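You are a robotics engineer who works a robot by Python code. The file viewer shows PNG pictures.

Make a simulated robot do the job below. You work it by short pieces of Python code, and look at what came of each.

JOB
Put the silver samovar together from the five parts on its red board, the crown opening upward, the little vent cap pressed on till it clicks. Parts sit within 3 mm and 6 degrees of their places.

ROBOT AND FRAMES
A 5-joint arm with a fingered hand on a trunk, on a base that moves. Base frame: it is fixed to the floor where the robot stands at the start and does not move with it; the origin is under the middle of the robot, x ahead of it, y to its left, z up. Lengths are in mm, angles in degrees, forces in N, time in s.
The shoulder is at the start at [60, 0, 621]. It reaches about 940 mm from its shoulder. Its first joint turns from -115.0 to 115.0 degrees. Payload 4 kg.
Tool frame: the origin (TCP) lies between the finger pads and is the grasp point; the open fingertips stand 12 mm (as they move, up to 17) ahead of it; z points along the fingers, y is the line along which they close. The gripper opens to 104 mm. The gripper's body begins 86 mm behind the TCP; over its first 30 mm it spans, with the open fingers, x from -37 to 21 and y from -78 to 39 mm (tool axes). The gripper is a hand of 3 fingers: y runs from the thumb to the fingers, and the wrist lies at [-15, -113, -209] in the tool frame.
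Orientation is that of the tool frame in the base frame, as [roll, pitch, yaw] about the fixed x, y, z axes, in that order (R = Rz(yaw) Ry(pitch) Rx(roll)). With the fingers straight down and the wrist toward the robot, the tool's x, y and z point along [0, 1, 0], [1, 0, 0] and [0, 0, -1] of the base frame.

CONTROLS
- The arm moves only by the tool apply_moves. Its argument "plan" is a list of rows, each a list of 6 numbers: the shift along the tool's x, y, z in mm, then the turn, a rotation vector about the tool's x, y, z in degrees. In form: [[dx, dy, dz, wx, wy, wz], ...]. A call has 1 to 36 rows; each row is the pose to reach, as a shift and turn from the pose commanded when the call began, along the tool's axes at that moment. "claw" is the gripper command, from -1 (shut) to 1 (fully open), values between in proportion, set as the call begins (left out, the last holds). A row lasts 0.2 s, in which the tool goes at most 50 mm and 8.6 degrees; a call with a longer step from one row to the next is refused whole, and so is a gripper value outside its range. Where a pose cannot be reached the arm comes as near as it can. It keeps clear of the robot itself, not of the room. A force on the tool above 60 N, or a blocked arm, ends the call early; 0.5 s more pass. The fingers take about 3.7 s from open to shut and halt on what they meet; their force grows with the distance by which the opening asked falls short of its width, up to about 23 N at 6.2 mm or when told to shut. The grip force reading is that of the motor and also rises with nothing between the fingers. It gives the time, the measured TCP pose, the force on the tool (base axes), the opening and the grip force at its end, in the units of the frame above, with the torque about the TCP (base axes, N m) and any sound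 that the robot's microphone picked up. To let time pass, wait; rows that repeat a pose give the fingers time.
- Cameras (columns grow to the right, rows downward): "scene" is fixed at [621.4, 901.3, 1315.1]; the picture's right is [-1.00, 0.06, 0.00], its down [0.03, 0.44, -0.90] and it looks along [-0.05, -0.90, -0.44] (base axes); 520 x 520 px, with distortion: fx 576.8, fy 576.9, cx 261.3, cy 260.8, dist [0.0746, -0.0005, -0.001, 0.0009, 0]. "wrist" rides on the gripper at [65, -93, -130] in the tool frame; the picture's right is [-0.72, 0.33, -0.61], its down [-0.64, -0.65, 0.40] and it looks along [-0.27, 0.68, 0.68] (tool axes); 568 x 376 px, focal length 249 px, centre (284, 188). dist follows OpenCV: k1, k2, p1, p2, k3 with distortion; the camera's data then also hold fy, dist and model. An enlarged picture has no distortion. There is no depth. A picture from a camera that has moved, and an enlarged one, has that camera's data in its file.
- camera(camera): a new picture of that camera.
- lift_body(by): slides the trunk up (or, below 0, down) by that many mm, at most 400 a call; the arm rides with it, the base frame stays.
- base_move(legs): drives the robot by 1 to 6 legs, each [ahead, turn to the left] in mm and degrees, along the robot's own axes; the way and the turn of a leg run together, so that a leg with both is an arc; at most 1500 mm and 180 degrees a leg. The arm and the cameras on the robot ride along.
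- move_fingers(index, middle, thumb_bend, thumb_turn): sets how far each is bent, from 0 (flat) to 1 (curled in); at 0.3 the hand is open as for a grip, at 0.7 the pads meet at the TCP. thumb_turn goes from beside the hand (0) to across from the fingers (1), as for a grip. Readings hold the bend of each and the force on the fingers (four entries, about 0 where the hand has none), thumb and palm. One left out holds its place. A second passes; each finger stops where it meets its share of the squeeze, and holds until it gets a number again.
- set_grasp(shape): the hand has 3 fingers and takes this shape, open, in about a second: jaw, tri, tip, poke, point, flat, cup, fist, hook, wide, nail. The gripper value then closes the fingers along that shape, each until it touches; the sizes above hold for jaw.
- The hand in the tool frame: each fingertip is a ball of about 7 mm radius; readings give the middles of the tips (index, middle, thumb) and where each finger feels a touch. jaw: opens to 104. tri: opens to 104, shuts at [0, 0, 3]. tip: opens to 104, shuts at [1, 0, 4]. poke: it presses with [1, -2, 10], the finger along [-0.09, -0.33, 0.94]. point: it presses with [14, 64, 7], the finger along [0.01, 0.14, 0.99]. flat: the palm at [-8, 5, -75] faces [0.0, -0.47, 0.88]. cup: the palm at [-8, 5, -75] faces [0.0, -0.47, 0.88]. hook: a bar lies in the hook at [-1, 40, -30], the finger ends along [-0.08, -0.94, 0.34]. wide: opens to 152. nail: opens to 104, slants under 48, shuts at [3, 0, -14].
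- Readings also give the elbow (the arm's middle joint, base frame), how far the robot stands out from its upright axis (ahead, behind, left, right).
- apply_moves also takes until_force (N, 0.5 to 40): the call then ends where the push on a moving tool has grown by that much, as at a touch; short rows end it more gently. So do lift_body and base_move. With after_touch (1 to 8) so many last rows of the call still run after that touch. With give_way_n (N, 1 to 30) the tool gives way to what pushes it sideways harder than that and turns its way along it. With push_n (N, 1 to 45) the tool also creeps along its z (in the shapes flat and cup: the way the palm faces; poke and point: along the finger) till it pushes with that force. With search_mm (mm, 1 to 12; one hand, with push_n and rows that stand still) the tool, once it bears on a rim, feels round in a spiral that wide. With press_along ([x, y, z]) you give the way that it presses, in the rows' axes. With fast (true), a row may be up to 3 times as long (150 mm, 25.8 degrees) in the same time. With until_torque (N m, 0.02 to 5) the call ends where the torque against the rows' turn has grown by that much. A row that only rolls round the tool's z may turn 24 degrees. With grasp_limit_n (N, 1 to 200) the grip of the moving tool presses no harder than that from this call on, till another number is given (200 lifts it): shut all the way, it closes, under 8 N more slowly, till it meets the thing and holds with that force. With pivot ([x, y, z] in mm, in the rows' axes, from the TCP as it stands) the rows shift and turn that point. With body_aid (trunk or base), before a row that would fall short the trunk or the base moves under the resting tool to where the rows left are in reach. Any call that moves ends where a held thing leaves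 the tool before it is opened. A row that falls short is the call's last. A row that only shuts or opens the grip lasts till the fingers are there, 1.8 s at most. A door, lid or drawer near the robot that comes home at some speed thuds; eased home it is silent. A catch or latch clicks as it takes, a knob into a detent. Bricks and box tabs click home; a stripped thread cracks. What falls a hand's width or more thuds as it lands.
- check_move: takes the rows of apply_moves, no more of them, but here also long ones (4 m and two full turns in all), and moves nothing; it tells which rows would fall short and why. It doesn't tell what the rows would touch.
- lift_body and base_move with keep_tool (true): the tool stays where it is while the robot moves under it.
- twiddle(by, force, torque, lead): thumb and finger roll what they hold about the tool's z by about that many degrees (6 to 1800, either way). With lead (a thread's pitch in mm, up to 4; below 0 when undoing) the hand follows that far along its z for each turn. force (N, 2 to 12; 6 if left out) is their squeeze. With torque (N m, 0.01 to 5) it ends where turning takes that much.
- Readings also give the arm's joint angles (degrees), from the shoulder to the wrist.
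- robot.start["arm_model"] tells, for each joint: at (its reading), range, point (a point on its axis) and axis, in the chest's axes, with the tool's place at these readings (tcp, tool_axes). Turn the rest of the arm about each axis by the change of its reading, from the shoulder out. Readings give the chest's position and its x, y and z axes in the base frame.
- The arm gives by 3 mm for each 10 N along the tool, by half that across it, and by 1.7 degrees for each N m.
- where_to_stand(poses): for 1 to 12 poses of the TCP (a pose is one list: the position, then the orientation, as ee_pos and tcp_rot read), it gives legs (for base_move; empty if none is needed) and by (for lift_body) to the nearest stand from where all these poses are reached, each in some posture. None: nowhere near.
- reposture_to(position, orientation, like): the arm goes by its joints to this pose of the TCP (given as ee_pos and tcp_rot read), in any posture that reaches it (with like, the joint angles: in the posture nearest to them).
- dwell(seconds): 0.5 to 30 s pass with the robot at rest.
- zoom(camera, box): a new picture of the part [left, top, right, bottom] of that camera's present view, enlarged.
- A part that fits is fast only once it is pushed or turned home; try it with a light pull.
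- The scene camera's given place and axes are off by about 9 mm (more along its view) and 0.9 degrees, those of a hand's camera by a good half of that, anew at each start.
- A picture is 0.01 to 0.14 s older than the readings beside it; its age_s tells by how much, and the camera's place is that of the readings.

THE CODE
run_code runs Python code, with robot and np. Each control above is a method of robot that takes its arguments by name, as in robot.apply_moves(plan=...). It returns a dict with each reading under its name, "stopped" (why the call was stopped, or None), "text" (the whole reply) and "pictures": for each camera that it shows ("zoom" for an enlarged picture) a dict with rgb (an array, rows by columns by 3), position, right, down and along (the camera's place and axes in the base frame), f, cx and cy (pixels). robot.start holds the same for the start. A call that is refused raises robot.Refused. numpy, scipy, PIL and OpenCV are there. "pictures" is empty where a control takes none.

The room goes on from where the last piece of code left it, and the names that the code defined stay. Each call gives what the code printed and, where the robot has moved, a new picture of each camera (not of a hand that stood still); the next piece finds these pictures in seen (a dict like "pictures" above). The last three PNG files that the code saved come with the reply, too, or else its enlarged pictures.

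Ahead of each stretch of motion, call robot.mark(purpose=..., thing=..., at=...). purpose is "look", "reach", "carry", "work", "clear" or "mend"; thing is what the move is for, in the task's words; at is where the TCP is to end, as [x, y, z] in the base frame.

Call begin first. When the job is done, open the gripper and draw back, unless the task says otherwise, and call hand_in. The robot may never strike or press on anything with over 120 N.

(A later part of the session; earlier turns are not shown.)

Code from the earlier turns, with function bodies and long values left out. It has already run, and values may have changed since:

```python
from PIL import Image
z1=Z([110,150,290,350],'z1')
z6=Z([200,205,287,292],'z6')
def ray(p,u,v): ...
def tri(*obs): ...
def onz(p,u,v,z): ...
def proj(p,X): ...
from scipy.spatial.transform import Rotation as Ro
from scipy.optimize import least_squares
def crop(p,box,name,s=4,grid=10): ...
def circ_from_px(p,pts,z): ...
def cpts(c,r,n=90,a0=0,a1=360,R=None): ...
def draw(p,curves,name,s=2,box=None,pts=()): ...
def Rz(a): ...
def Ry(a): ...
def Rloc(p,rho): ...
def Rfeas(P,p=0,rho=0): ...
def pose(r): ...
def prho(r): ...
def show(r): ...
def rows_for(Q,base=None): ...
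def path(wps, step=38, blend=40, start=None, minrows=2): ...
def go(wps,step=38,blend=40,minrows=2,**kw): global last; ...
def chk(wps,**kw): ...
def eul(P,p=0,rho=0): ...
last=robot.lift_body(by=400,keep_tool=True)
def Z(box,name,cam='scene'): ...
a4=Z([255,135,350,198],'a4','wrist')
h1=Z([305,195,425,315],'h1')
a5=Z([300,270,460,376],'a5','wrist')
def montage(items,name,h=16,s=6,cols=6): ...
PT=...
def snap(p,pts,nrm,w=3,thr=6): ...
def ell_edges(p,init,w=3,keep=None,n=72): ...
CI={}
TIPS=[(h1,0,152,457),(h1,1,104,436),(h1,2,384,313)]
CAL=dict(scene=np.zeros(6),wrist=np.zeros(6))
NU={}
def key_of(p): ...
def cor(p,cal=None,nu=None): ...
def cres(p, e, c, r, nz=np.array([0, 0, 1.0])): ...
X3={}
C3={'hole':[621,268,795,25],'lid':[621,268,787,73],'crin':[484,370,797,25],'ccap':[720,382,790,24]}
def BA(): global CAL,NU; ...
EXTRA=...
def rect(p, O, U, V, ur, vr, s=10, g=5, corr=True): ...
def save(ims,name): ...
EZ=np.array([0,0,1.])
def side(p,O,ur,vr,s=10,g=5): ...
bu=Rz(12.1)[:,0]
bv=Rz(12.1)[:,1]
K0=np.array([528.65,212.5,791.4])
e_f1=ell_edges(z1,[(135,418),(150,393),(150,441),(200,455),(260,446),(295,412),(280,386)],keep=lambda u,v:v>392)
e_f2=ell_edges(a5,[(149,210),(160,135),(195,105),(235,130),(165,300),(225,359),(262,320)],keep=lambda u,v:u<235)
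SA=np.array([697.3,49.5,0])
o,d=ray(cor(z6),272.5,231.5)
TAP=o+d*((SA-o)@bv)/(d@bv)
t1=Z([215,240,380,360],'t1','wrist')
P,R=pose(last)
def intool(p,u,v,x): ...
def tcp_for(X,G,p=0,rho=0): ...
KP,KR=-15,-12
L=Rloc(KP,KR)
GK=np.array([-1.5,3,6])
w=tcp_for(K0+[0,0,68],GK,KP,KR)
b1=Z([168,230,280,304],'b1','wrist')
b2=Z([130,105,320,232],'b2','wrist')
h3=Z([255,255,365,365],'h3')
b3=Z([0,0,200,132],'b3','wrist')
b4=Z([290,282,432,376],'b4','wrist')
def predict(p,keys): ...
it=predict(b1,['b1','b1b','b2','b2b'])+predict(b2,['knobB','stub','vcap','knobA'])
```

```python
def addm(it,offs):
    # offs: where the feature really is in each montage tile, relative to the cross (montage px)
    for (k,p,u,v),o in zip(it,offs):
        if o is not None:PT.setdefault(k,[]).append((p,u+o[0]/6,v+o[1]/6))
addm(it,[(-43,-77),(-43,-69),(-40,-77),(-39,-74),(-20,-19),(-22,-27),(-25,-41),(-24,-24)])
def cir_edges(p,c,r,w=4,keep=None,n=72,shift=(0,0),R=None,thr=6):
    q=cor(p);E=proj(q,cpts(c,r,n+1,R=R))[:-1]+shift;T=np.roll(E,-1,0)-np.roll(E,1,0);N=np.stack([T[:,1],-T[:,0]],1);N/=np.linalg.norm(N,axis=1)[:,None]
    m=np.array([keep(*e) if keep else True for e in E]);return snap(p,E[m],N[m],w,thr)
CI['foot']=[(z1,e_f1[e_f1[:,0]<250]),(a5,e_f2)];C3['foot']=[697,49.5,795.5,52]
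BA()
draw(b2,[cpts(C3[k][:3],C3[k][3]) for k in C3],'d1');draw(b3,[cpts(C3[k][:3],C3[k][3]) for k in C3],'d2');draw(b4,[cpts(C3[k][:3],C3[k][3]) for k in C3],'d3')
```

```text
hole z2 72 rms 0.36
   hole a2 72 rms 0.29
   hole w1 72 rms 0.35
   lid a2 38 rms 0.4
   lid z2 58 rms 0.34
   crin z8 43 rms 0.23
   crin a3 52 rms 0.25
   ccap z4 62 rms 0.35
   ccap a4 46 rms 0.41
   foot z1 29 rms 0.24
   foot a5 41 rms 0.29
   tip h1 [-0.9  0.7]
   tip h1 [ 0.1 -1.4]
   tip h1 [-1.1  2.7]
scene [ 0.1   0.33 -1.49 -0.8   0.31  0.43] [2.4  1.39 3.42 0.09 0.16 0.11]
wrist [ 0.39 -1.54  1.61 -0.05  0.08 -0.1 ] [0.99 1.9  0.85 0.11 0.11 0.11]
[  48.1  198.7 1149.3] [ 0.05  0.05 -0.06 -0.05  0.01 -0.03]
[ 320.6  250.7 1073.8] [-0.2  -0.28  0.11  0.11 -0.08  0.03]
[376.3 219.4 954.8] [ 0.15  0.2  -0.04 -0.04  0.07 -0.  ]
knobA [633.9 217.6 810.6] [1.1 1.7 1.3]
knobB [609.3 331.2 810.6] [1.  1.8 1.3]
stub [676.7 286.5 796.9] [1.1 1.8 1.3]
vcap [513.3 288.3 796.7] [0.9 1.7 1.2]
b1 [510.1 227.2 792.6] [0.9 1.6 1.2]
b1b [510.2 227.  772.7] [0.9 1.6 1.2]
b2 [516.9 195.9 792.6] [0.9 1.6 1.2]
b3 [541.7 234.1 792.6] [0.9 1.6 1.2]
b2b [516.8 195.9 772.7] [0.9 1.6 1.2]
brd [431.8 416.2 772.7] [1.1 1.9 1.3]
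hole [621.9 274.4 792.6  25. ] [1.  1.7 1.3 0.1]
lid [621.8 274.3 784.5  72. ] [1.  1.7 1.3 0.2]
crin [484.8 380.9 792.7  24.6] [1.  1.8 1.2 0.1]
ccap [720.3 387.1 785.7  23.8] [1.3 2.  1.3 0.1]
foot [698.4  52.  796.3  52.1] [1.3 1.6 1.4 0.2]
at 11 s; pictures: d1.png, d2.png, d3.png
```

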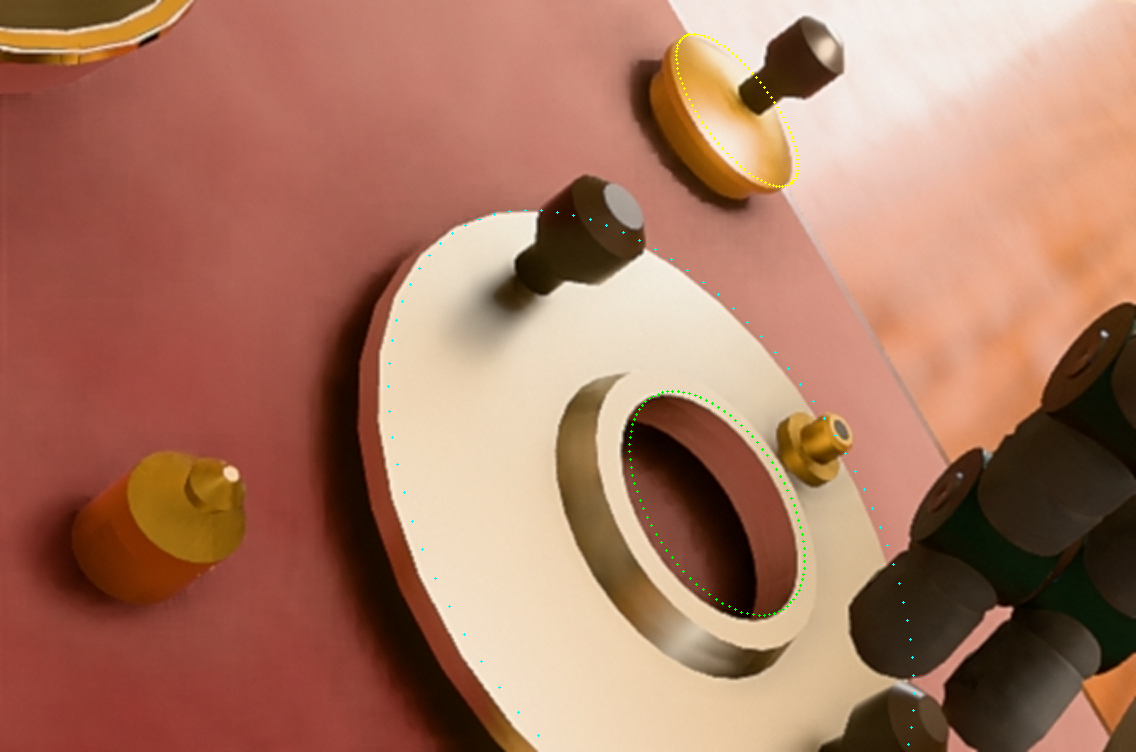

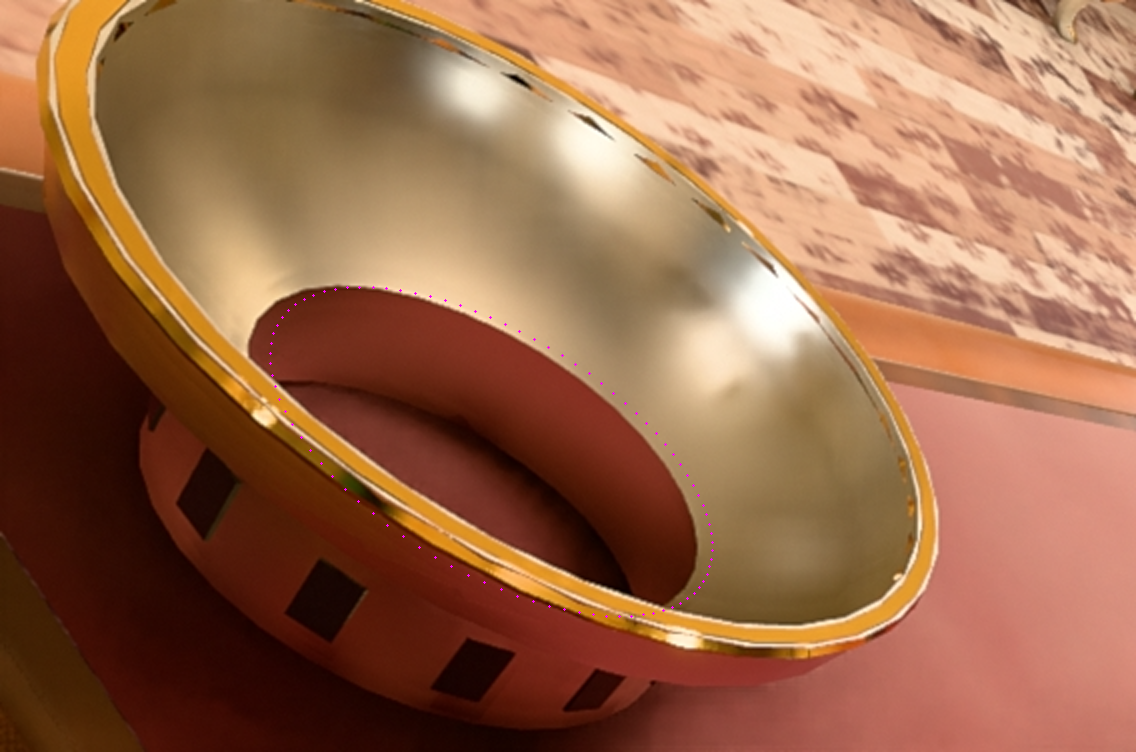

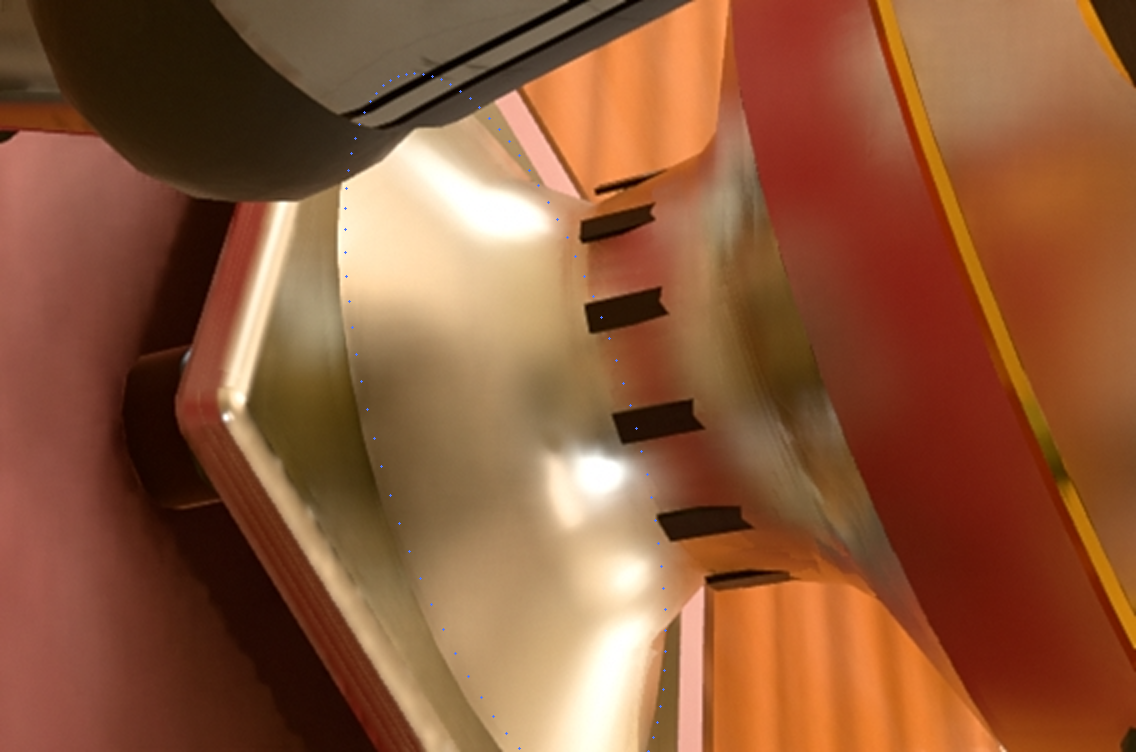

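```python
_draw=draw
def draw(p,curves,name,s=2,box=None,pts=(),gam=0.7):
    q=cor(p);q['rgb']=(255*(p['rgb']/255.)**gam).astype(np.uint8);_draw(q,curves,name,s,box,pts)
def balls(p,r=7.2):
    P,R=p['pose'];out=[]
    for t in p['tips']:
        c=P+R@t;d=c-cor(p)['position'];d/=np.linalg.norm(d);u=np.cross(d,EZ);u/=np.linalg.norm(u)
        out.append(cpts(c,r,40,R=np.stack([u,np.cross(d,u),d],1)))
    return out
CI['hole'].append((b2,cir_edges(b2,C3['hole'][:3],C3['hole'][3],w=2)))
CI['crin'].append((b3,cir_edges(b3,C3['crin'][:3],C3['crin'][3],w=4,keep=lambda u,v:v<165+(u-120)*0.55)))
CI['foot'].append((b4,cir_edges(b4,C3['foot'][:3],C3['foot'][3],w=3,keep=lambda u,v:u<250 and v>100)))
BA()
draw(b2,balls(b2),'d1',s=4,box=(400,200,568,376));draw(a4,balls(a4),'d2',s=3,box=(170,170,420,376));draw(h3,balls(h3),'d3',s=3,box=(50,240,340,400));draw(t1,balls(t1),'d4',s=3,box=(30,220,200,376))
save([np.array(Image.open(n+'.png')) for n in('d1','d2')],'k1');save([np.array(Image.open(n+'.png')) for n in('d3','d4')],'k2')
P,R=pose(last)
for nm,a,b in [('PIP',(h3,181.5,267),(b2,541,178)),('DIP',(h3,165.5,330),(b2,476,247)),('thumb IP',(h3,320,272.5),(b1,494,217))]:
    X,e=tri((cor(a[0]),)+a[1:],(cor(b[0]),)+b[1:]);print(nm,(R.T@(X-P)).round(1),e)
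```

```text
hole z2 72 rms 0.38
   hole a2 72 rms 0.27
   hole w1 72 rms 0.34
   hole b2 72 rms 0.22
   lid a2 38 rms 0.4
   lid z2 58 rms 0.34
   crin z8 43 rms 0.23
   crin a3 52 rms 0.26
   crin b3 38 rms 0.25
   ccap z4 62 rms 0.35
   ccap a4 46 rms 0.42
   foot z1 29 rms 0.25
   foot a5 41 rms 0.34
   foot b4 16 rms 0.32
   tip h1 [-0.5  0.7]
   tip h1 [ 0.5 -1.4]
   tip h1 [-1.2  2.6]
scene [-0.62  0.59 -1.52 -0.78  0.36  0.46] [2.3  1.33 3.07 0.08 0.15 0.11]
wrist [ 0.65 -1.69  1.6  -0.03  0.09 -0.05] [0.93 1.68 0.8  0.1  0.11 0.1 ]
[  48.1  198.7 1149.3] [ 0.06  0.05 -0.07 -0.05  0.02 -0.04]
[ 320.6  250.7 1073.8] [-0.27 -0.32  0.12  0.1  -0.08  0.01]
[376.3 219.4 954.8] [ 0.19  0.23 -0.05 -0.04  0.05  0.03]
knobA [633.9 217.7 810.9] [1.  1.5 1.2]
knobB [609.5 331.4 810.9] [1.  1.6 1.2]
stub [676.8 286.6 797.2] [1.1 1.6 1.3]
vcap [513.5 288.5 796.9] [0.9 1.5 1.2]
b1 [510.3 227.3 792.8] [0.8 1.5 1.2]
b1b [510.3 227.2 773. ] [0.8 1.5 1.2]
b2 [517.  196.  792.9] [0.8 1.4 1.2]
b3 [541.8 234.3 792.9] [0.9 1.5 1.2]
b2b [516.9 196.1 772.9] [0.9 1.4 1.2]
brd [432.1 416.5 772.9] [1.  1.7 1.2]
hole [622.  274.5 792.9  24.9] [0.9 1.6 1.2 0.1]
lid [621.9 274.4 784.8  72. ] [0.9 1.6 1.2 0.2]
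crin [485.1 381.1 793.   24.6] [0.9 1.6 1.2 0.1]
ccap [720.5 387.2 786.   23.8] [1.2 1.8 1.2 0.1]
foot [698.2  52.3 796.8  52.1] [1.1 1.5 1.3 0.2]
PIP [ 18.3  39.  -34.6] [0.1, 0.1]
DIP [ 15.5  33.1 -10.4] [0.5, 0.5]
thumb IP [  9.8 -32.9 -17.1] [0.2, 0.2]
at 11 s; pictures: d4.png, k1.png, k2.png
```

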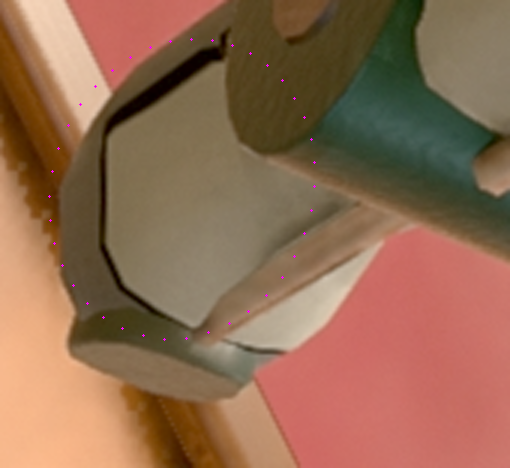

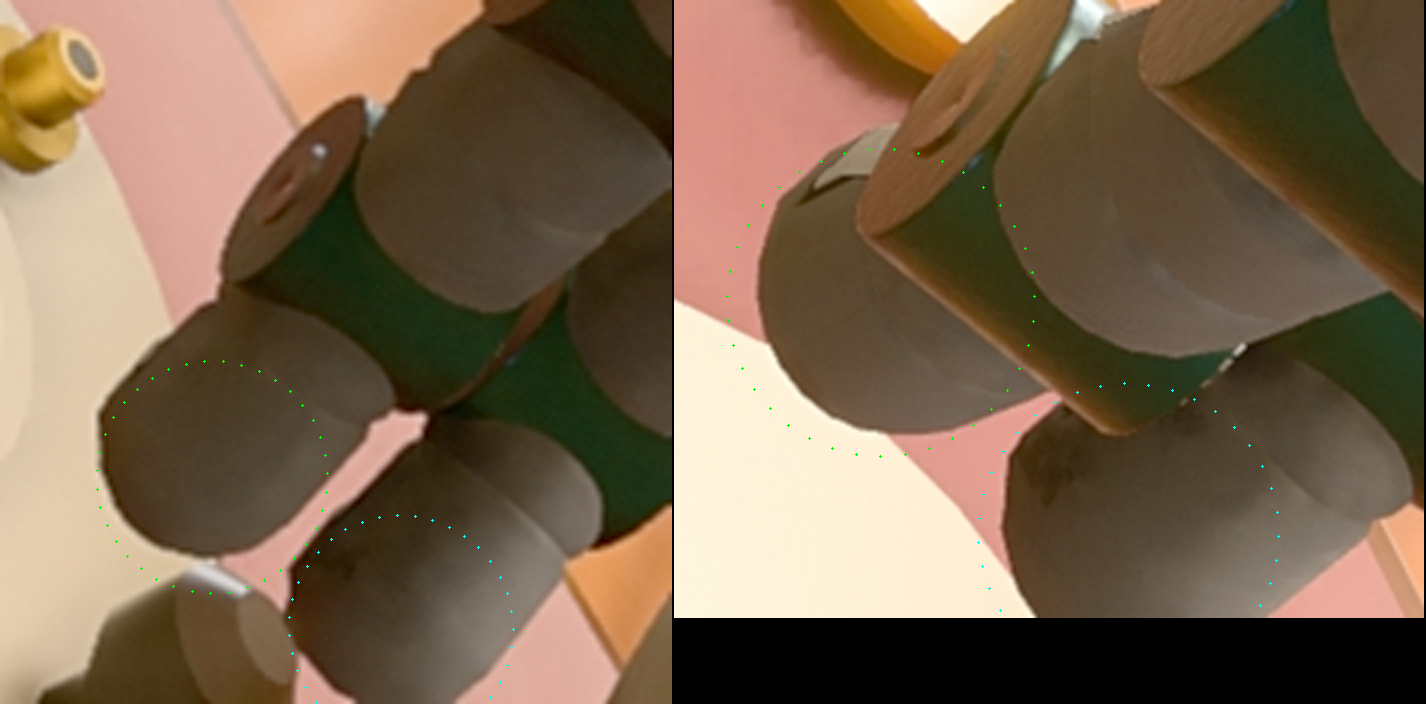

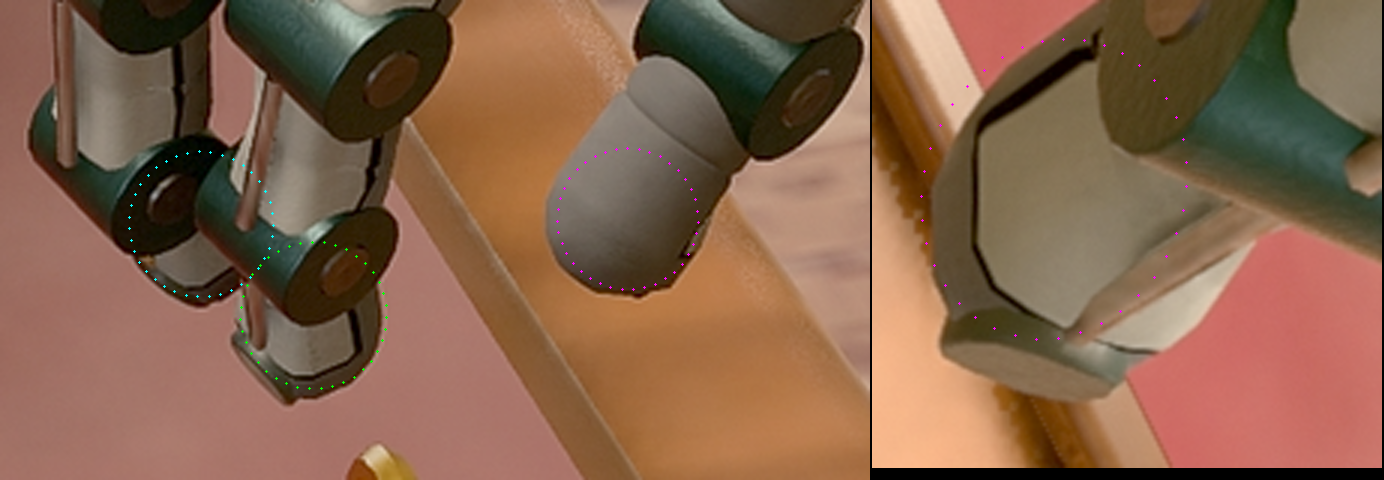

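```python
K0=(X3['b2']+X3['b3'])/2
GK=np.array([-1.5,8.5,1.8])
w=tcp_for(K0+[0,0,22],GK,KP,KR);print(w)
robot.mark(purpose='reach',thing='tap key',at=[float(x) for x in w[:3]])
go([w+[0,0,25,0,0],w],step=12,claw=-0.22)
def intoolX(X):
    P,R=pose(last);return (R.T@(np.asarray(X)-P)).round(1)
print(intoolX(K0+[0,0,22]))
def ZS(X,name,h=44):
    s=robot.start['pictures']['scene'];q=cor(dict(s,cam='scene'));u,v=proj(q,X)
    r2=((u-s['cx'])**2+(v-s['cy'])**2)/s['f']**2;u=s['cx']+(u-s['cx'])*(1+.0746*r2);v=s['cy']+(v-s['cy'])*(1+.0746*r2)
    u=np.clip(u,h,520-h);v=np.clip(v,h,520-h);return Z([u-h,v-h,u+h,v+h],name)
def wcam(ps=None):
    P,R=ps or pose(last);P0,Rr=b1['pose'];M=R@Rr.T
    return dict(cam='wrist',position=P+M@(b1['position']-P0),right=M@b1['right'],down=M@b1['down'],along=M@b1['along'],f=249.2,cx=284,cy=188)
def ZW(X,name,h=45):
    u,v=proj(cor(wcam()),X);a=h*568/376
    u=np.clip(u,a,568-a);v=np.clip(v,h,376-h);return Z([u-a,v-h,u+a,v+h],name,'wrist')
s1=ZS(K0+[0,0,22],'s1');c1=ZW(K0+[0,0,15],'c1',60)
```

```text
[521.27103362 211.84764937 814.26150608 -15.         -12.        ]
{'stopped': None, 't': 12.6, 'ee_pos': [524.0, 210.8, 813.8], 'tcp_rot': [165.4, 9.6, 121.2], 'force': [-0.1, -0.6, 0.6], 'wrist_torque': [-0.01, 0.01, -0.01], 'opening': 40.1, 'grasp_force': 0.0, 'bend': [0.54, 0.54, 0.56, 1.0], 'finger forces': [0.0, 0.0, 0.0, 0.0, 0.1, 0.1], 'fingertips': [[6.6, 27.1, 3.9], [-11.0, 26.3, 3.6], [0.6, -28.1, 3.3]], 'joint angles': [-23.7, 26.4, 0.0, 132.6, 0.0, -31.3, -12.1], 'chest position': [0.7, -0.0, 1018.4]}
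["joints allow a turn about the tool's z of: [0.0, 0.0]"]
[0.7 7.  0.6]
at 13 s; pictures: scene, wrist, s1.png, c1.png
```

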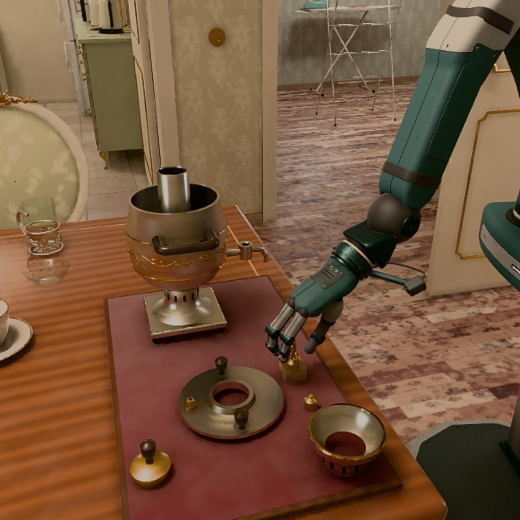

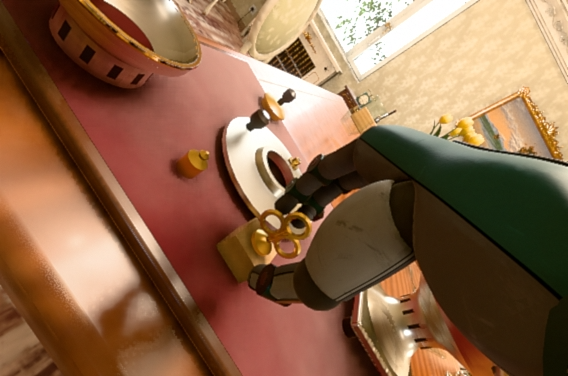

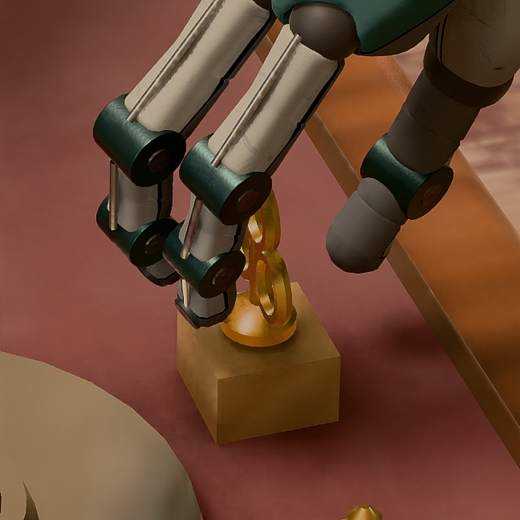

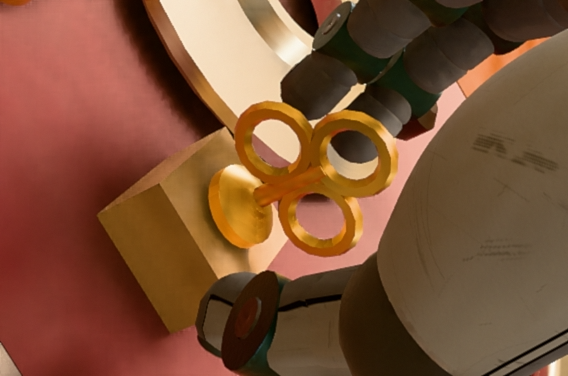

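```python
c2=Z([170,85,320,185],'c2','wrist')
it=predict(c1,['b1','b1b','b3','b2b'])+predict(c2,['knobB','stub','vcap'])
montage(it,'m')
```

```text
at 13 s; pictures: c2.png, m.png
```

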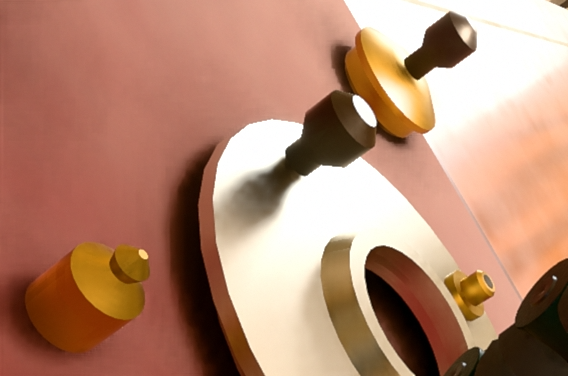

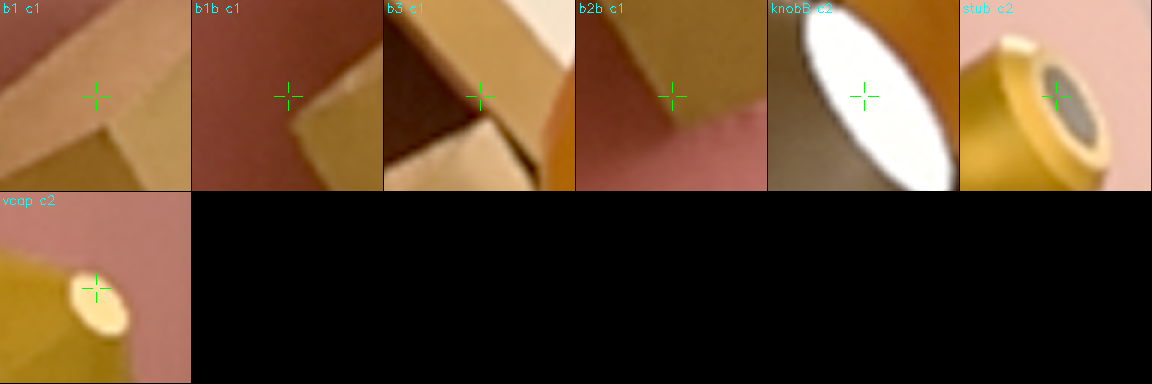

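```python
addm(it,[(8,31),(1,27),(9,20),(6,36),(14,6),(14,9),(3,16)])
PV=np.array([-1.8,33.1,169.])   # TCP in wrist-camera axes
def cor(p,cal=None,nu=None):
    cal=CAL if cal is None else cal;nu=NU if nu is None else nu
    e=cal[p['cam']];A=np.stack([p['right'],p['down'],p['along']],1)
    if p['cam']=='wrist' and key_of(p) in nu:
        n=nu[key_of(p)];e=e+np.r_[n[:3]-np.cross(np.radians(n[3:]),PV),n[3:]]
    B=A@Ro.from_rotvec(e[3:],degrees=True).as_matrix()
    q=dict(p);q.update(position=p['position']+A@e[:3],right=B[:,0],down=B[:,1],along=B[:,2]);return q
SG=np.array([.45,.45,.45,.12,.12,.12])
def BA(quiet=False):
    global CAL,NU
    pk=list(PT);ck=list(CI)
    nk=list(dict.fromkeys(key_of(o[0]) for v in list(PT.values())+list(CI.values()) for o in v if o[0]['cam']=='wrist'))
    x0=np.r_[CAL['scene'],CAL['wrist'],np.concatenate([NU.get(k,np.zeros(6)) for k in nk]),np.concatenate([X3[k] if k in X3 else tri(*[(cor(p),u,v) for p,u,v in PT[k]])[0] for k in pk]),np.concatenate([C3[k] for k in ck])]
    def un(x):
        cal=dict(scene=x[:6],wrist=x[6:12]);i=12
        nu={k:x[i+6*j:i+6*j+6] for j,k in enumerate(nk)};i+=6*len(nk)
        X={k:x[i+3*j:i+3*j+3] for j,k in enumerate(pk)};i+=3*len(pk)
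        C={k:x[i+4*j:i+4*j+4] for j,k in enumerate(ck)};return cal,nu,X,C
    def f(x,rep=False):
        cal,nu,X,C=un(x);cache={}
        def cc(p):
            if id(p) not in cache:cache[id(p)]=cor(p,cal,nu)
            return cache[id(p)]
        r=[cal['scene']/[6,6,10,.6,.6,.6],cal['wrist']/[3,3,4,.35,.35,.35]]+[v/SG for v in nu.values()]
        for k in pk:
            for p,u,v in PT[k]:
                d=proj(cc(p),X[k])-[u,v];r.append(d/0.5)
                if rep and np.abs(d).max()>1.0:print('  ',k,p['name'],d.round(1))
        for k in ck:
            for p,e in CI[k]:
                d=cres(cc(p),e,C[k][:3],C[k][3]);r.append(d/1.2)
                if rep and np.sqrt((d**2).mean())>0.5:print('  ',k,p['name'],len(e),'rms',np.sqrt((d**2).mean()).round(2))
        for p,i,u,v in TIPS:
            d=proj(cc(p),p['pose'][0]+p['pose'][1]@p['tips'][i])-[u,v];r.append(d/4)
            if rep and not quiet:print('   tip',p['name'],d.round(1))
        for g in EXTRA:r.append(np.atleast_1d(g(X,C)))
        return np.concatenate(r)
    s=least_squares(f,x0,loss='soft_l1',f_scale=2,x_scale='jac');f(s.x,True)
    CAL,NU,X,C=un(s.x);X3.update(X);C3.update(C)
    sd=un(np.sqrt(np.diag(np.linalg.inv(s.jac.T@s.jac))))
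    for k in CAL:print(k,CAL[k].round(2),sd[0][k].round(2))
    for k in NU:print(np.array(k),NU[k].round(2))
    for k in X:print(k,X[k].round(1),sd[2][k].round(1))
    for k in C:print(k,C[k].round(1),sd[3][k].round(1))
TIPS+= [(h3,0,153,346),(h3,1,115,317),(h3,2,257,313),(s1,2,352,246),(s1,0,208,301)]
BA()
K0=(X3['b2']+X3['b3'])/2;print(intoolX(K0+[0,0,22]))
def truepose(p):
    P,R=p['pose'];n=NU.get(key_of(p),np.zeros(6));A=np.stack([p['right'],p['down'],p['along']],1)
    return P+A@n[:3],Ro.from_rotvec(A@n[3:],degrees=True).as_matrix()@R
P,R=truepose(c1);print(R.T@(K0+[0,0,22]-P))
```

```text
tip h1 [-1.2  1.1]
   tip h1 [-0.6 -1.1]
   tip h1 [-0.9  1.9]
   tip h3 [-0.6  0.4]
   tip h3 [-0.4 -1.1]
   tip h3 [0.5 1. ]
   tip s1 [3.5 1.2]
   tip s1 [-1.  -2.7]
scene [-0.38  0.81  3.04 -0.78  0.41  0.51] [1.94 1.06 2.89 0.07 0.13 0.09]
wrist [ 0.1  -0.24  2.2  -0.12  0.1  -0.04] [0.68 1.67 0.71 0.1  0.1  0.11]
[  48.1  198.7 1149.3] [ 0.13  0.1  -0.12 -0.05  0.01 -0.02]
[376.3 219.4 954.8] [ 0.59  0.86 -0.73  0.01  0.08  0.05]
[ 320.6  250.7 1073.8] [-0.61 -0.4   0.18  0.05 -0.04  0.02]
[375.3 216.9 904.4] [-0.12 -0.4   0.67 -0.02 -0.03 -0.05]
knobA [632.8 215.7 810.2] [0.6 1.4 1. ]
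knobB [608.5 329.1 810.2] [0.6 1.5 1. ]
stub [675.6 284.3 796.6] [0.7 1.5 1. ]
vcap [512.8 286.5 796.3] [0.5 1.4 1. ]
b1 [509.5 225.5 792.2] [0.5 1.4 1. ]
b1b [509.5 225.4 772.4] [0.5 1.4 0.9]
b2 [516.2 194.3 792.2] [0.5 1.3 1. ]
b3 [540.9 232.4 792.3] [0.5 1.4 1. ]
b2b [516.  194.3 772.3] [0.5 1.3 1. ]
brd [431.9 414.2 772.3] [0.7 1.6 1. ]
hole [621.  272.3 792.2  24.9] [0.6 1.5 1.  0.1]
lid [620.9 272.3 784.2  71.8] [0.6 1.5 1.  0.2]
crin [484.5 378.9 792.3  24.5] [0.6 1.5 1.  0.1]
ccap [719.3 384.4 785.2  23.7] [0.8 1.7 1.  0.1]
foot [696.7  50.5 796.1  52. ] [0.8 1.4 1.1 0.2]
[-0.3  5.1  0.9]
[-0.44485229  4.46307491  0.54546075]
at 13 s; pictures: none, as the robot has not moved
```

```python
def nudge(d,n=2,dp=0,dr=0,**kw):
    # straight shift in base axes, keeping the arm's natural yaw
    global last
    s=np.r_[pose(last)[0],prho(last)[0]];base=(s[:3],Rfeas(s[:3],s[3],s[4]))
    Q=[s+np.r_[d,dp,dr]*(i+1)/n for i in range(n)]
    last=robot.apply_moves(plan=rows_for(Q,base),**kw);show(last);return last
def at(d=(0,0,0)):return [float(x) for x in pose(last)[0]+np.asarray(d)]
d=pose(last)[1]@[1.2,-4,-1]
robot.mark(purpose='reach',thing='tap key',at=at(d))
nudge(d,2,grasp_limit_n=12)
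last=robot.move_fingers(index=0.70,middle=0.70,thumb_bend=0.85);show(last)
s1=ZS(K0+[0,0,22],'s1');c3=ZW(K0+[0,0,15],'c3',55)
```

```text
{'stopped': None, 't': 13.4, 'ee_pos': [518.7, 210.4, 814.3], 'tcp_rot': [165.3, 9.5, 121.3], 'force': [0.7, -0.5, 0.5], 'wrist_torque': [-0.01, 0.03, 0.01], 'opening': 40.1, 'grasp_force': 0.0, 'bend': [0.54, 0.54, 0.56, 1.0], 'finger forces': [0.0, 0.0, 0.0, 0.1, 0.1, 0.0], 'fingertips': [[6.6, 27.1, 3.9], [-11.0, 26.3, 3.6], [0.6, -28.1, 3.3]], 'joint angles': [-23.8, 26.0, 0.0, 133.6, 0.0, -31.9, -12.1], 'chest position': [0.8, -0.0, 1018.4]}
["joints allow a turn about the tool's z of: [0.0, 0.0]"]
{'stopped': None, 't': 14.6, 'ee_pos': [518.9, 210.4, 814.4], 'tcp_rot': [165.3, 9.5, 121.3], 'force': [1.6, 0.7, 0.5], 'wrist_torque': [-0.03, -0.01, -0.02], 'opening': 2.9, 'grasp_force': 4.2, 'bend': [0.59, 0.62, 0.79, 1.0], 'finger forces': [2.9, 2.1, 0.1, 0.0, 4.0, 0.0], 'fingertips': [[7.1, 18.8, 6.2], [-10.8, 15.4, 6.4], [6.1, 4.7, -4.5]], 'joint angles': [-23.8, 26.0, 0.0, 133.5, 0.0, -31.9, -12.0], 'chest position': [0.8, -0.0, 1018.4]}
['mean force: [-0.06, -0.13, 0.05]', 'touch: [[7.5, 13.2, 3.9], [-10.2, 10.1, 5.4], [4.3, 10.2, -3.2]]']
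at 15 s; pictures: scene, wrist, s1.png, c3.png
```

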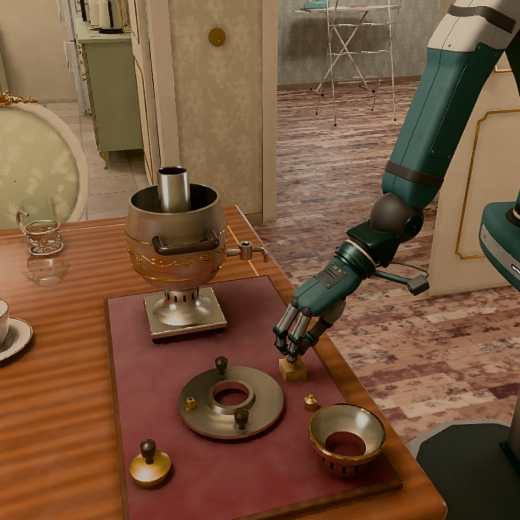

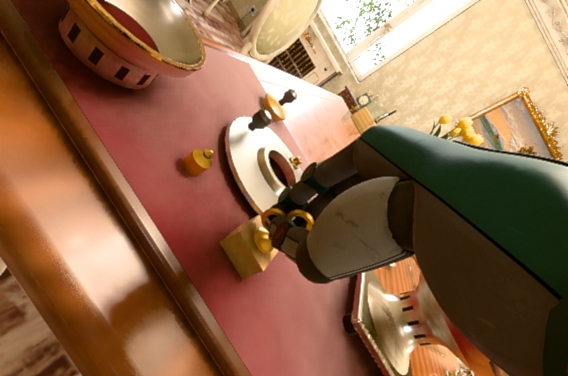

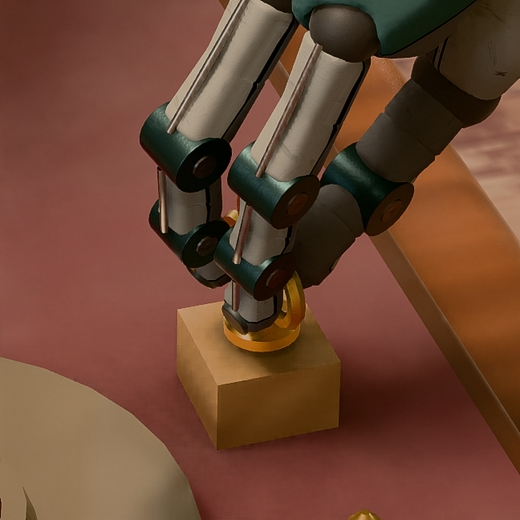

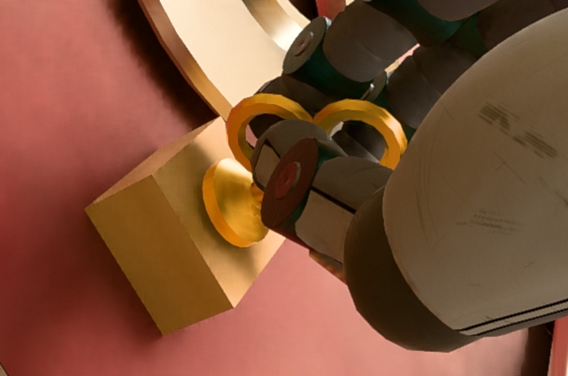

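```python
robot.mark(purpose='reach',thing='tap key',at=at())
last=robot.move_fingers(index=0.635,middle=0.61);show(last)
s1=ZS(K0+[0,0,22],'s1');c3=ZW(K0+[0,0,15],'c3',55)
it=predict(s1,['b1','b1b','b3'])+predict(c3,['b1','b1b','b2']);montage(it,'m')
P,R=pose(last);print((P+np.array(last['fingertips'])@R.T-K0).round(1))
```

```text
{'stopped': None, 't': 15.6, 'ee_pos': [518.6, 210.4, 814.1], 'tcp_rot': [165.3, 9.5, 121.3], 'force': [0.2, -0.5, 0.9], 'wrist_torque': [-0.03, -0.01, 0.0], 'opening': 2.5, 'grasp_force': 3.9, 'bend': [0.58, 0.61, 0.76, 1.0], 'finger forces': [3.1, 1.3, 0.0, 0.1, 4.4, 0.0], 'fingertips': [[4.3, 21.5, 5.9], [-10.5, 17.1, 6.1], [4.1, 6.5, -4.8]], 'joint angles': [-23.8, 26.0, 0.0, 133.6, 0.0, -31.9, -12.0], 'chest position': [0.7, -0.0, 1018.4]}
['mean force: [0.62, 0.21, 0.28]', 'touch: [[7.3, 17.5, 1.0], [-7.7, 11.7, 3.7], [3.0, 11.9, -1.7]]']
[[ 6.9 12.3 20.9]
 [11.  -2.6 22. ]
 [-8.3  4.1 27.4]]
at 16 s; pictures: scene, wrist, s1.png, c3.png, m.png
```

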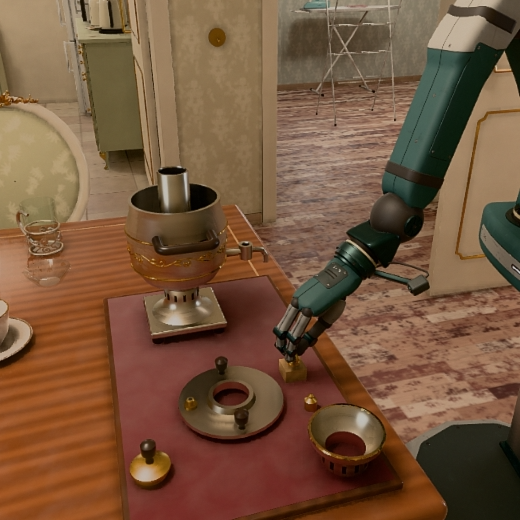

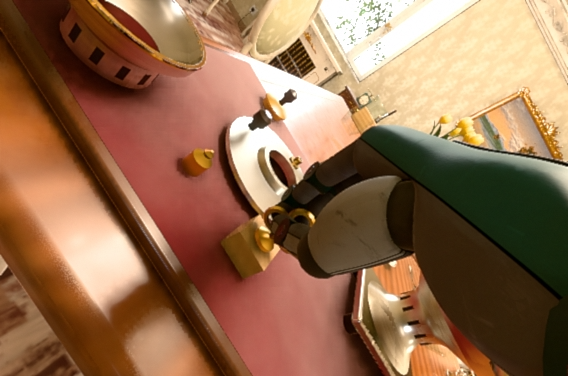

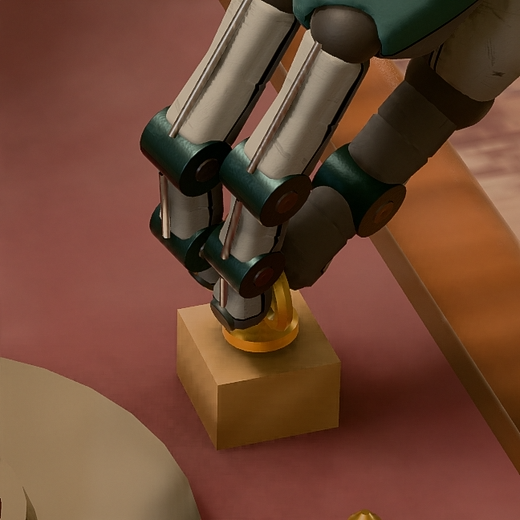

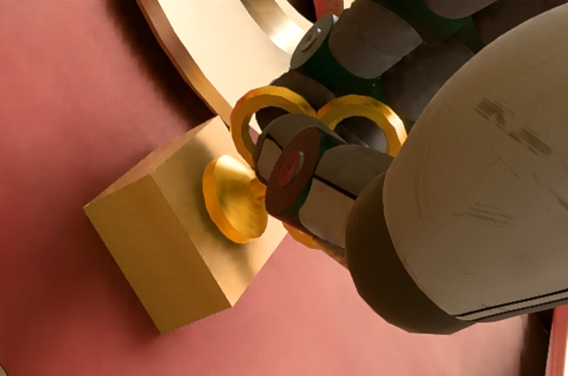

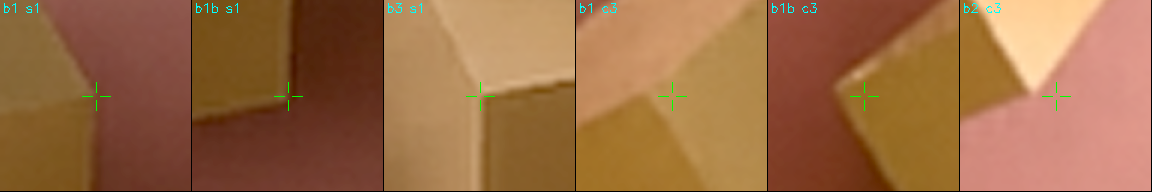

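```python
P,R=pose(last);PC=K0+[0.5,3,24];GK=R.T@(PC-P);print(GK)
Q=[tcp_for(PC+[0,0,dz],GK,p,-12) for p,dz in [(-17,0),(-21,0),(-25,0.3),(-29,1),(-31.5,2),(-32,3)]]
print(robot.check_move(plan=rows_for(Q+[tcp_for(PC+[0,0,60],GK,-32,-12),tcp_for([560,40,960],GK,-32,-12),tcp_for([587,27,925],GK,-36,-12)]))['text'])
robot.mark(purpose='carry',thing='tap key',at=[float(x) for x in Q[-1][:3]])
last=robot.apply_moves(plan=rows_for(Q));show(last)
s1=ZS(K0+[0,0,22],'s1');c3=ZW(K0+[0,0,15],'c3',55)
P,R=pose(last);print((P+np.array(last['fingertips'])@R.T-K0).round(1))
```

```text
[-0.72945619 12.1422153   1.06019437]
every row is in reach
fingertips at the last pose, as now bent (base frame): [[596.0, 34.0, 925.0], [594.0, 18.0, 926.0], [579.0, 31.0, 925.0]]
{'stopped': None, 't': 17.0, 'ee_pos': [518.1, 209.8, 813.4], 'tcp_rot': [148.8, 11.1, 118.3], 'force': [-2.0, -0.6, -0.7], 'wrist_torque': [0.01, 0.04, -0.02], 'opening': 2.3, 'grasp_force': 6.3, 'bend': [0.58, 0.61, 0.77, 1.0], 'finger forces': [3.4, 2.1, 0.0, 0.0, 6.5, 0.0], 'fingertips': [[4.3, 21.5, 5.9], [-10.5, 17.1, 6.1], [4.0, 5.7, -4.2]], 'joint angles': [-23.8, 33.3, 0.0, 139.6, 0.0, -61.6, -12.0], 'chest position': [0.7, -0.0, 1018.4]}
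['touch: [[5.4, 22.0, -9.5], [-8.9, 12.8, 3.3], [1.3, 9.7, 1.2]]', "joints allow a turn about the tool's z of: [0.0, 0.0]"]
[[  5.9  11.4  26.3]
 [  9.8  -3.5  26.7]
 [-10.5   2.3  26.8]]
at 17 s; pictures: scene, wrist, s1.png, c3.png
```

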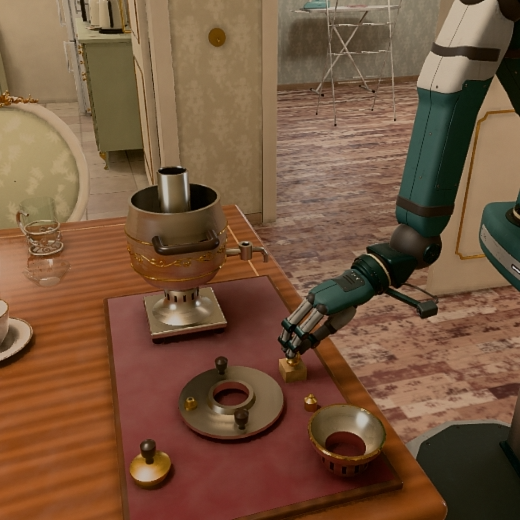

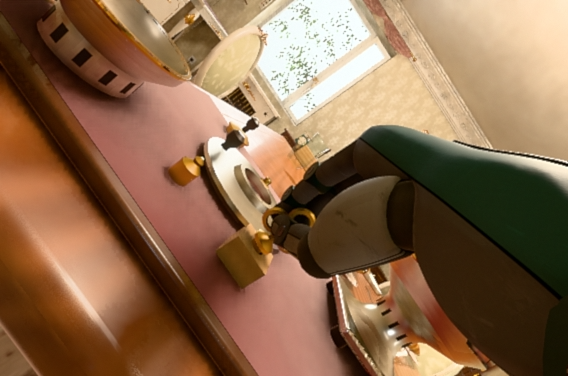

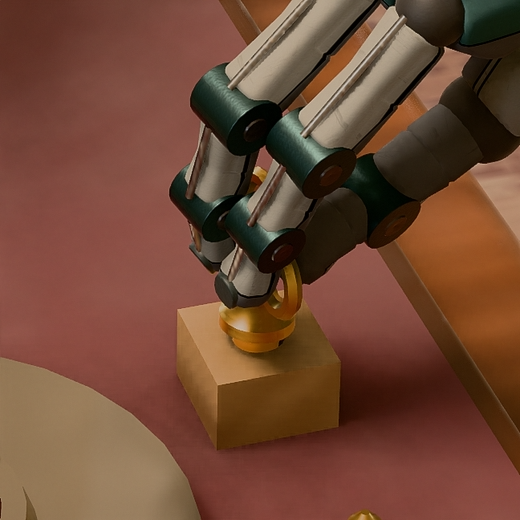

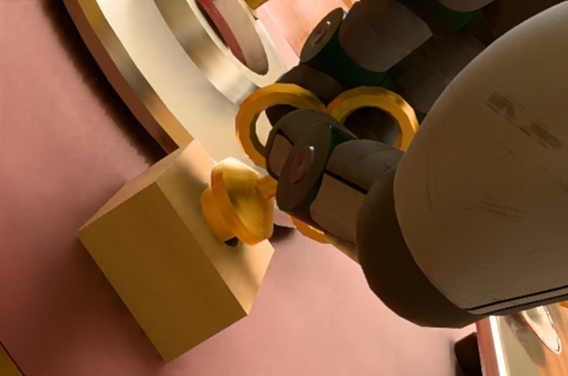

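```python
robot.mark(purpose='carry',thing='tap key',at=at([0,0,36]))
nudge([0,0,36],6)
s1=ZS(K0+[0,0,40],'s1');c3=ZW(K0+[0,0,40],'c3',55)
P,R=pose(last);print((P+np.array(last['fingertips'])@R.T-K0).round(1))
```

```text
{'stopped': None, 't': 18.6, 'ee_pos': [520.2, 209.7, 849.2], 'tcp_rot': [148.8, 11.2, 118.1], 'force': [-0.2, -0.4, -0.7], 'wrist_torque': [0.01, 0.04, 0.02], 'opening': 2.4, 'grasp_force': 5.3, 'bend': [0.58, 0.61, 0.77, 1.0], 'finger forces': [3.1, 1.4, 0.0, 0.0, 4.5, 0.0], 'fingertips': [[4.3, 21.5, 5.9], [-10.5, 17.1, 6.1], [4.0, 5.7, -4.2]], 'joint angles': [-23.7, 26.0, 0.0, 140.9, 0.0, -55.6, -12.0], 'chest position': [0.9, 0.1, 1018.4]}
['touch: [[6.9, 17.2, 0.4], [-9.1, 11.3, 3.6], [1.8, 11.7, -1.9]]', "joints allow a turn about the tool's z of: [0.0, 0.0]"]
[[ 8.  11.2 62.1]
 [11.8 -3.7 62.6]
 [-8.4  2.2 62.6]]
at 19 s; pictures: scene, wrist, s1.png, c3.png
```

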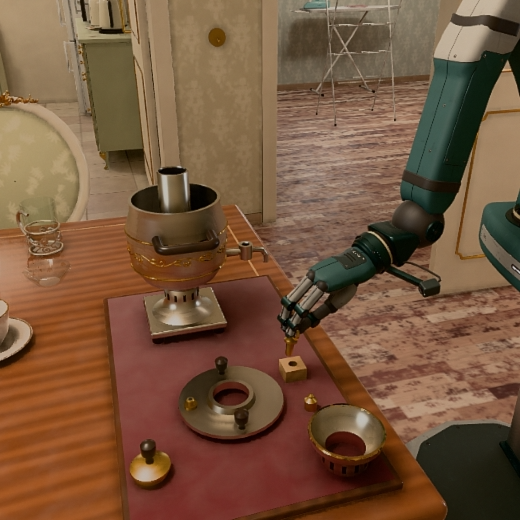

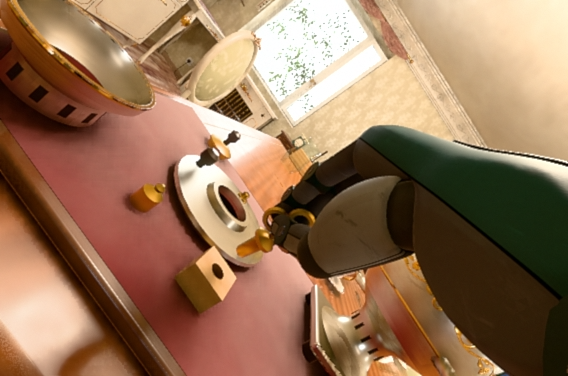

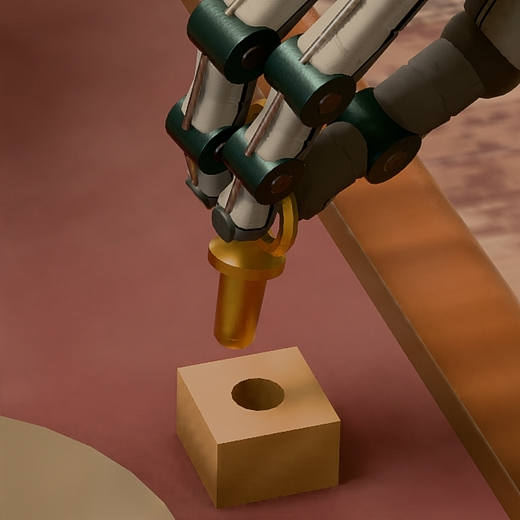

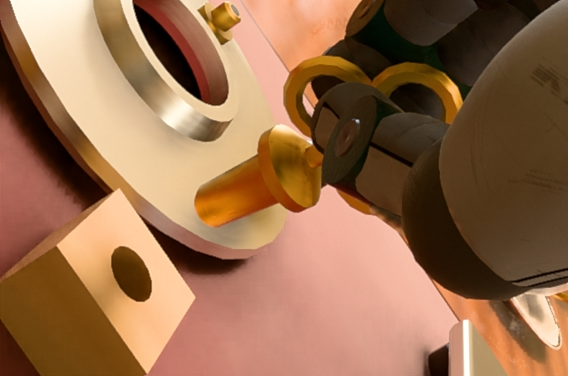

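```python
def line_edge(p,a,b,w=3,n=14):
    a=np.array(a,float);b=np.array(b,float);t=(b-a)/np.linalg.norm(b-a);N=np.array([t[1],-t[0]])
    e=snap(p,np.linspace(a,b,n),[N]*n,w,3)
    s=(e-a)@t;o=(e-a)@N
    c=least_squares(lambda c:c[0]+c[1]*s-o,[0,0],loss='cauchy',f_scale=0.4).x;L=np.linalg.norm(b-a)
    return a+N*c[0],b+N*(c[0]+c[1]*L)
def midplane(p,l1,l2):
    q=cor(p);ns=[]
    for a,b in (l1,l2):
        n=np.cross(ray(q,*a)[1],ray(q,*b)[1]);ns.append(n/np.linalg.norm(n))
    n=ns[0]+ns[1];return n/np.linalg.norm(n),q['position'],ns
def axis2(m1,m2,z):
    a=np.cross(m1[0],m2[0]);a/=np.linalg.norm(a);a*=np.sign(a[2])
    X=np.linalg.solve(np.array([m1[0],m2[0],EZ]),[m1[0]@m1[1],m2[0]@m2[1],z])
    return X,a,[abs(m[2][0]@(X-m[1])) for m in (m1,m2)]
def Rax(a):
    a=np.asarray(a)/np.linalg.norm(a);v=np.cross(EZ,a);s=np.linalg.norm(v)
    return Ro.from_rotvec(v/max(s,1e-9)*np.arcsin(s)).as_matrix()
m1=midplane(s1,line_edge(s1,(219,278),(213,332)),line_edge(s1,(265,285),(254,336)))
m2=midplane(c3,line_edge(c3,(254,156),(201,187)),line_edge(c3,(273,205),(218,226)))
X,a,r=axis2(m1,m2,822);print(X,a,r,np.degrees(np.arccos(a[2])))
def keycurves(Xc,a):
    Ra=Rax(a);return [cpts(Xc,9.5,50,R=Ra),cpts(Xc+3*a,9.5,50,R=Ra),cpts(Xc-20*a,5.2,30,R=Ra),cpts(Xc-22*a,4,30,R=Ra)]
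Xc=X+a*12
draw(s1,keycurves(Xc,a),'d1',s=4,box=(180,200,320,370));draw(c3,keycurves(Xc,a),'d2',s=4,box=(180,100,340,250))
def cat(*ns,name='k'):save([np.array(Image.open(n+'.png')) for n in ns],name)
import os
def cat(*ns,name='k'):
    save([np.array(Image.open(n+'.png')) for n in ns],name)
    for n in ns:os.remove(n+'.png')
cat('d1','d2')
```

```text
[534.07526778 215.74150429 822.        ] [-0.14257255 -0.10663193  0.98402373] [np.float64(5.440116273298431), np.float64(5.362415437841303)] 10.255462004597392
at 19 s; pictures: k.png
```

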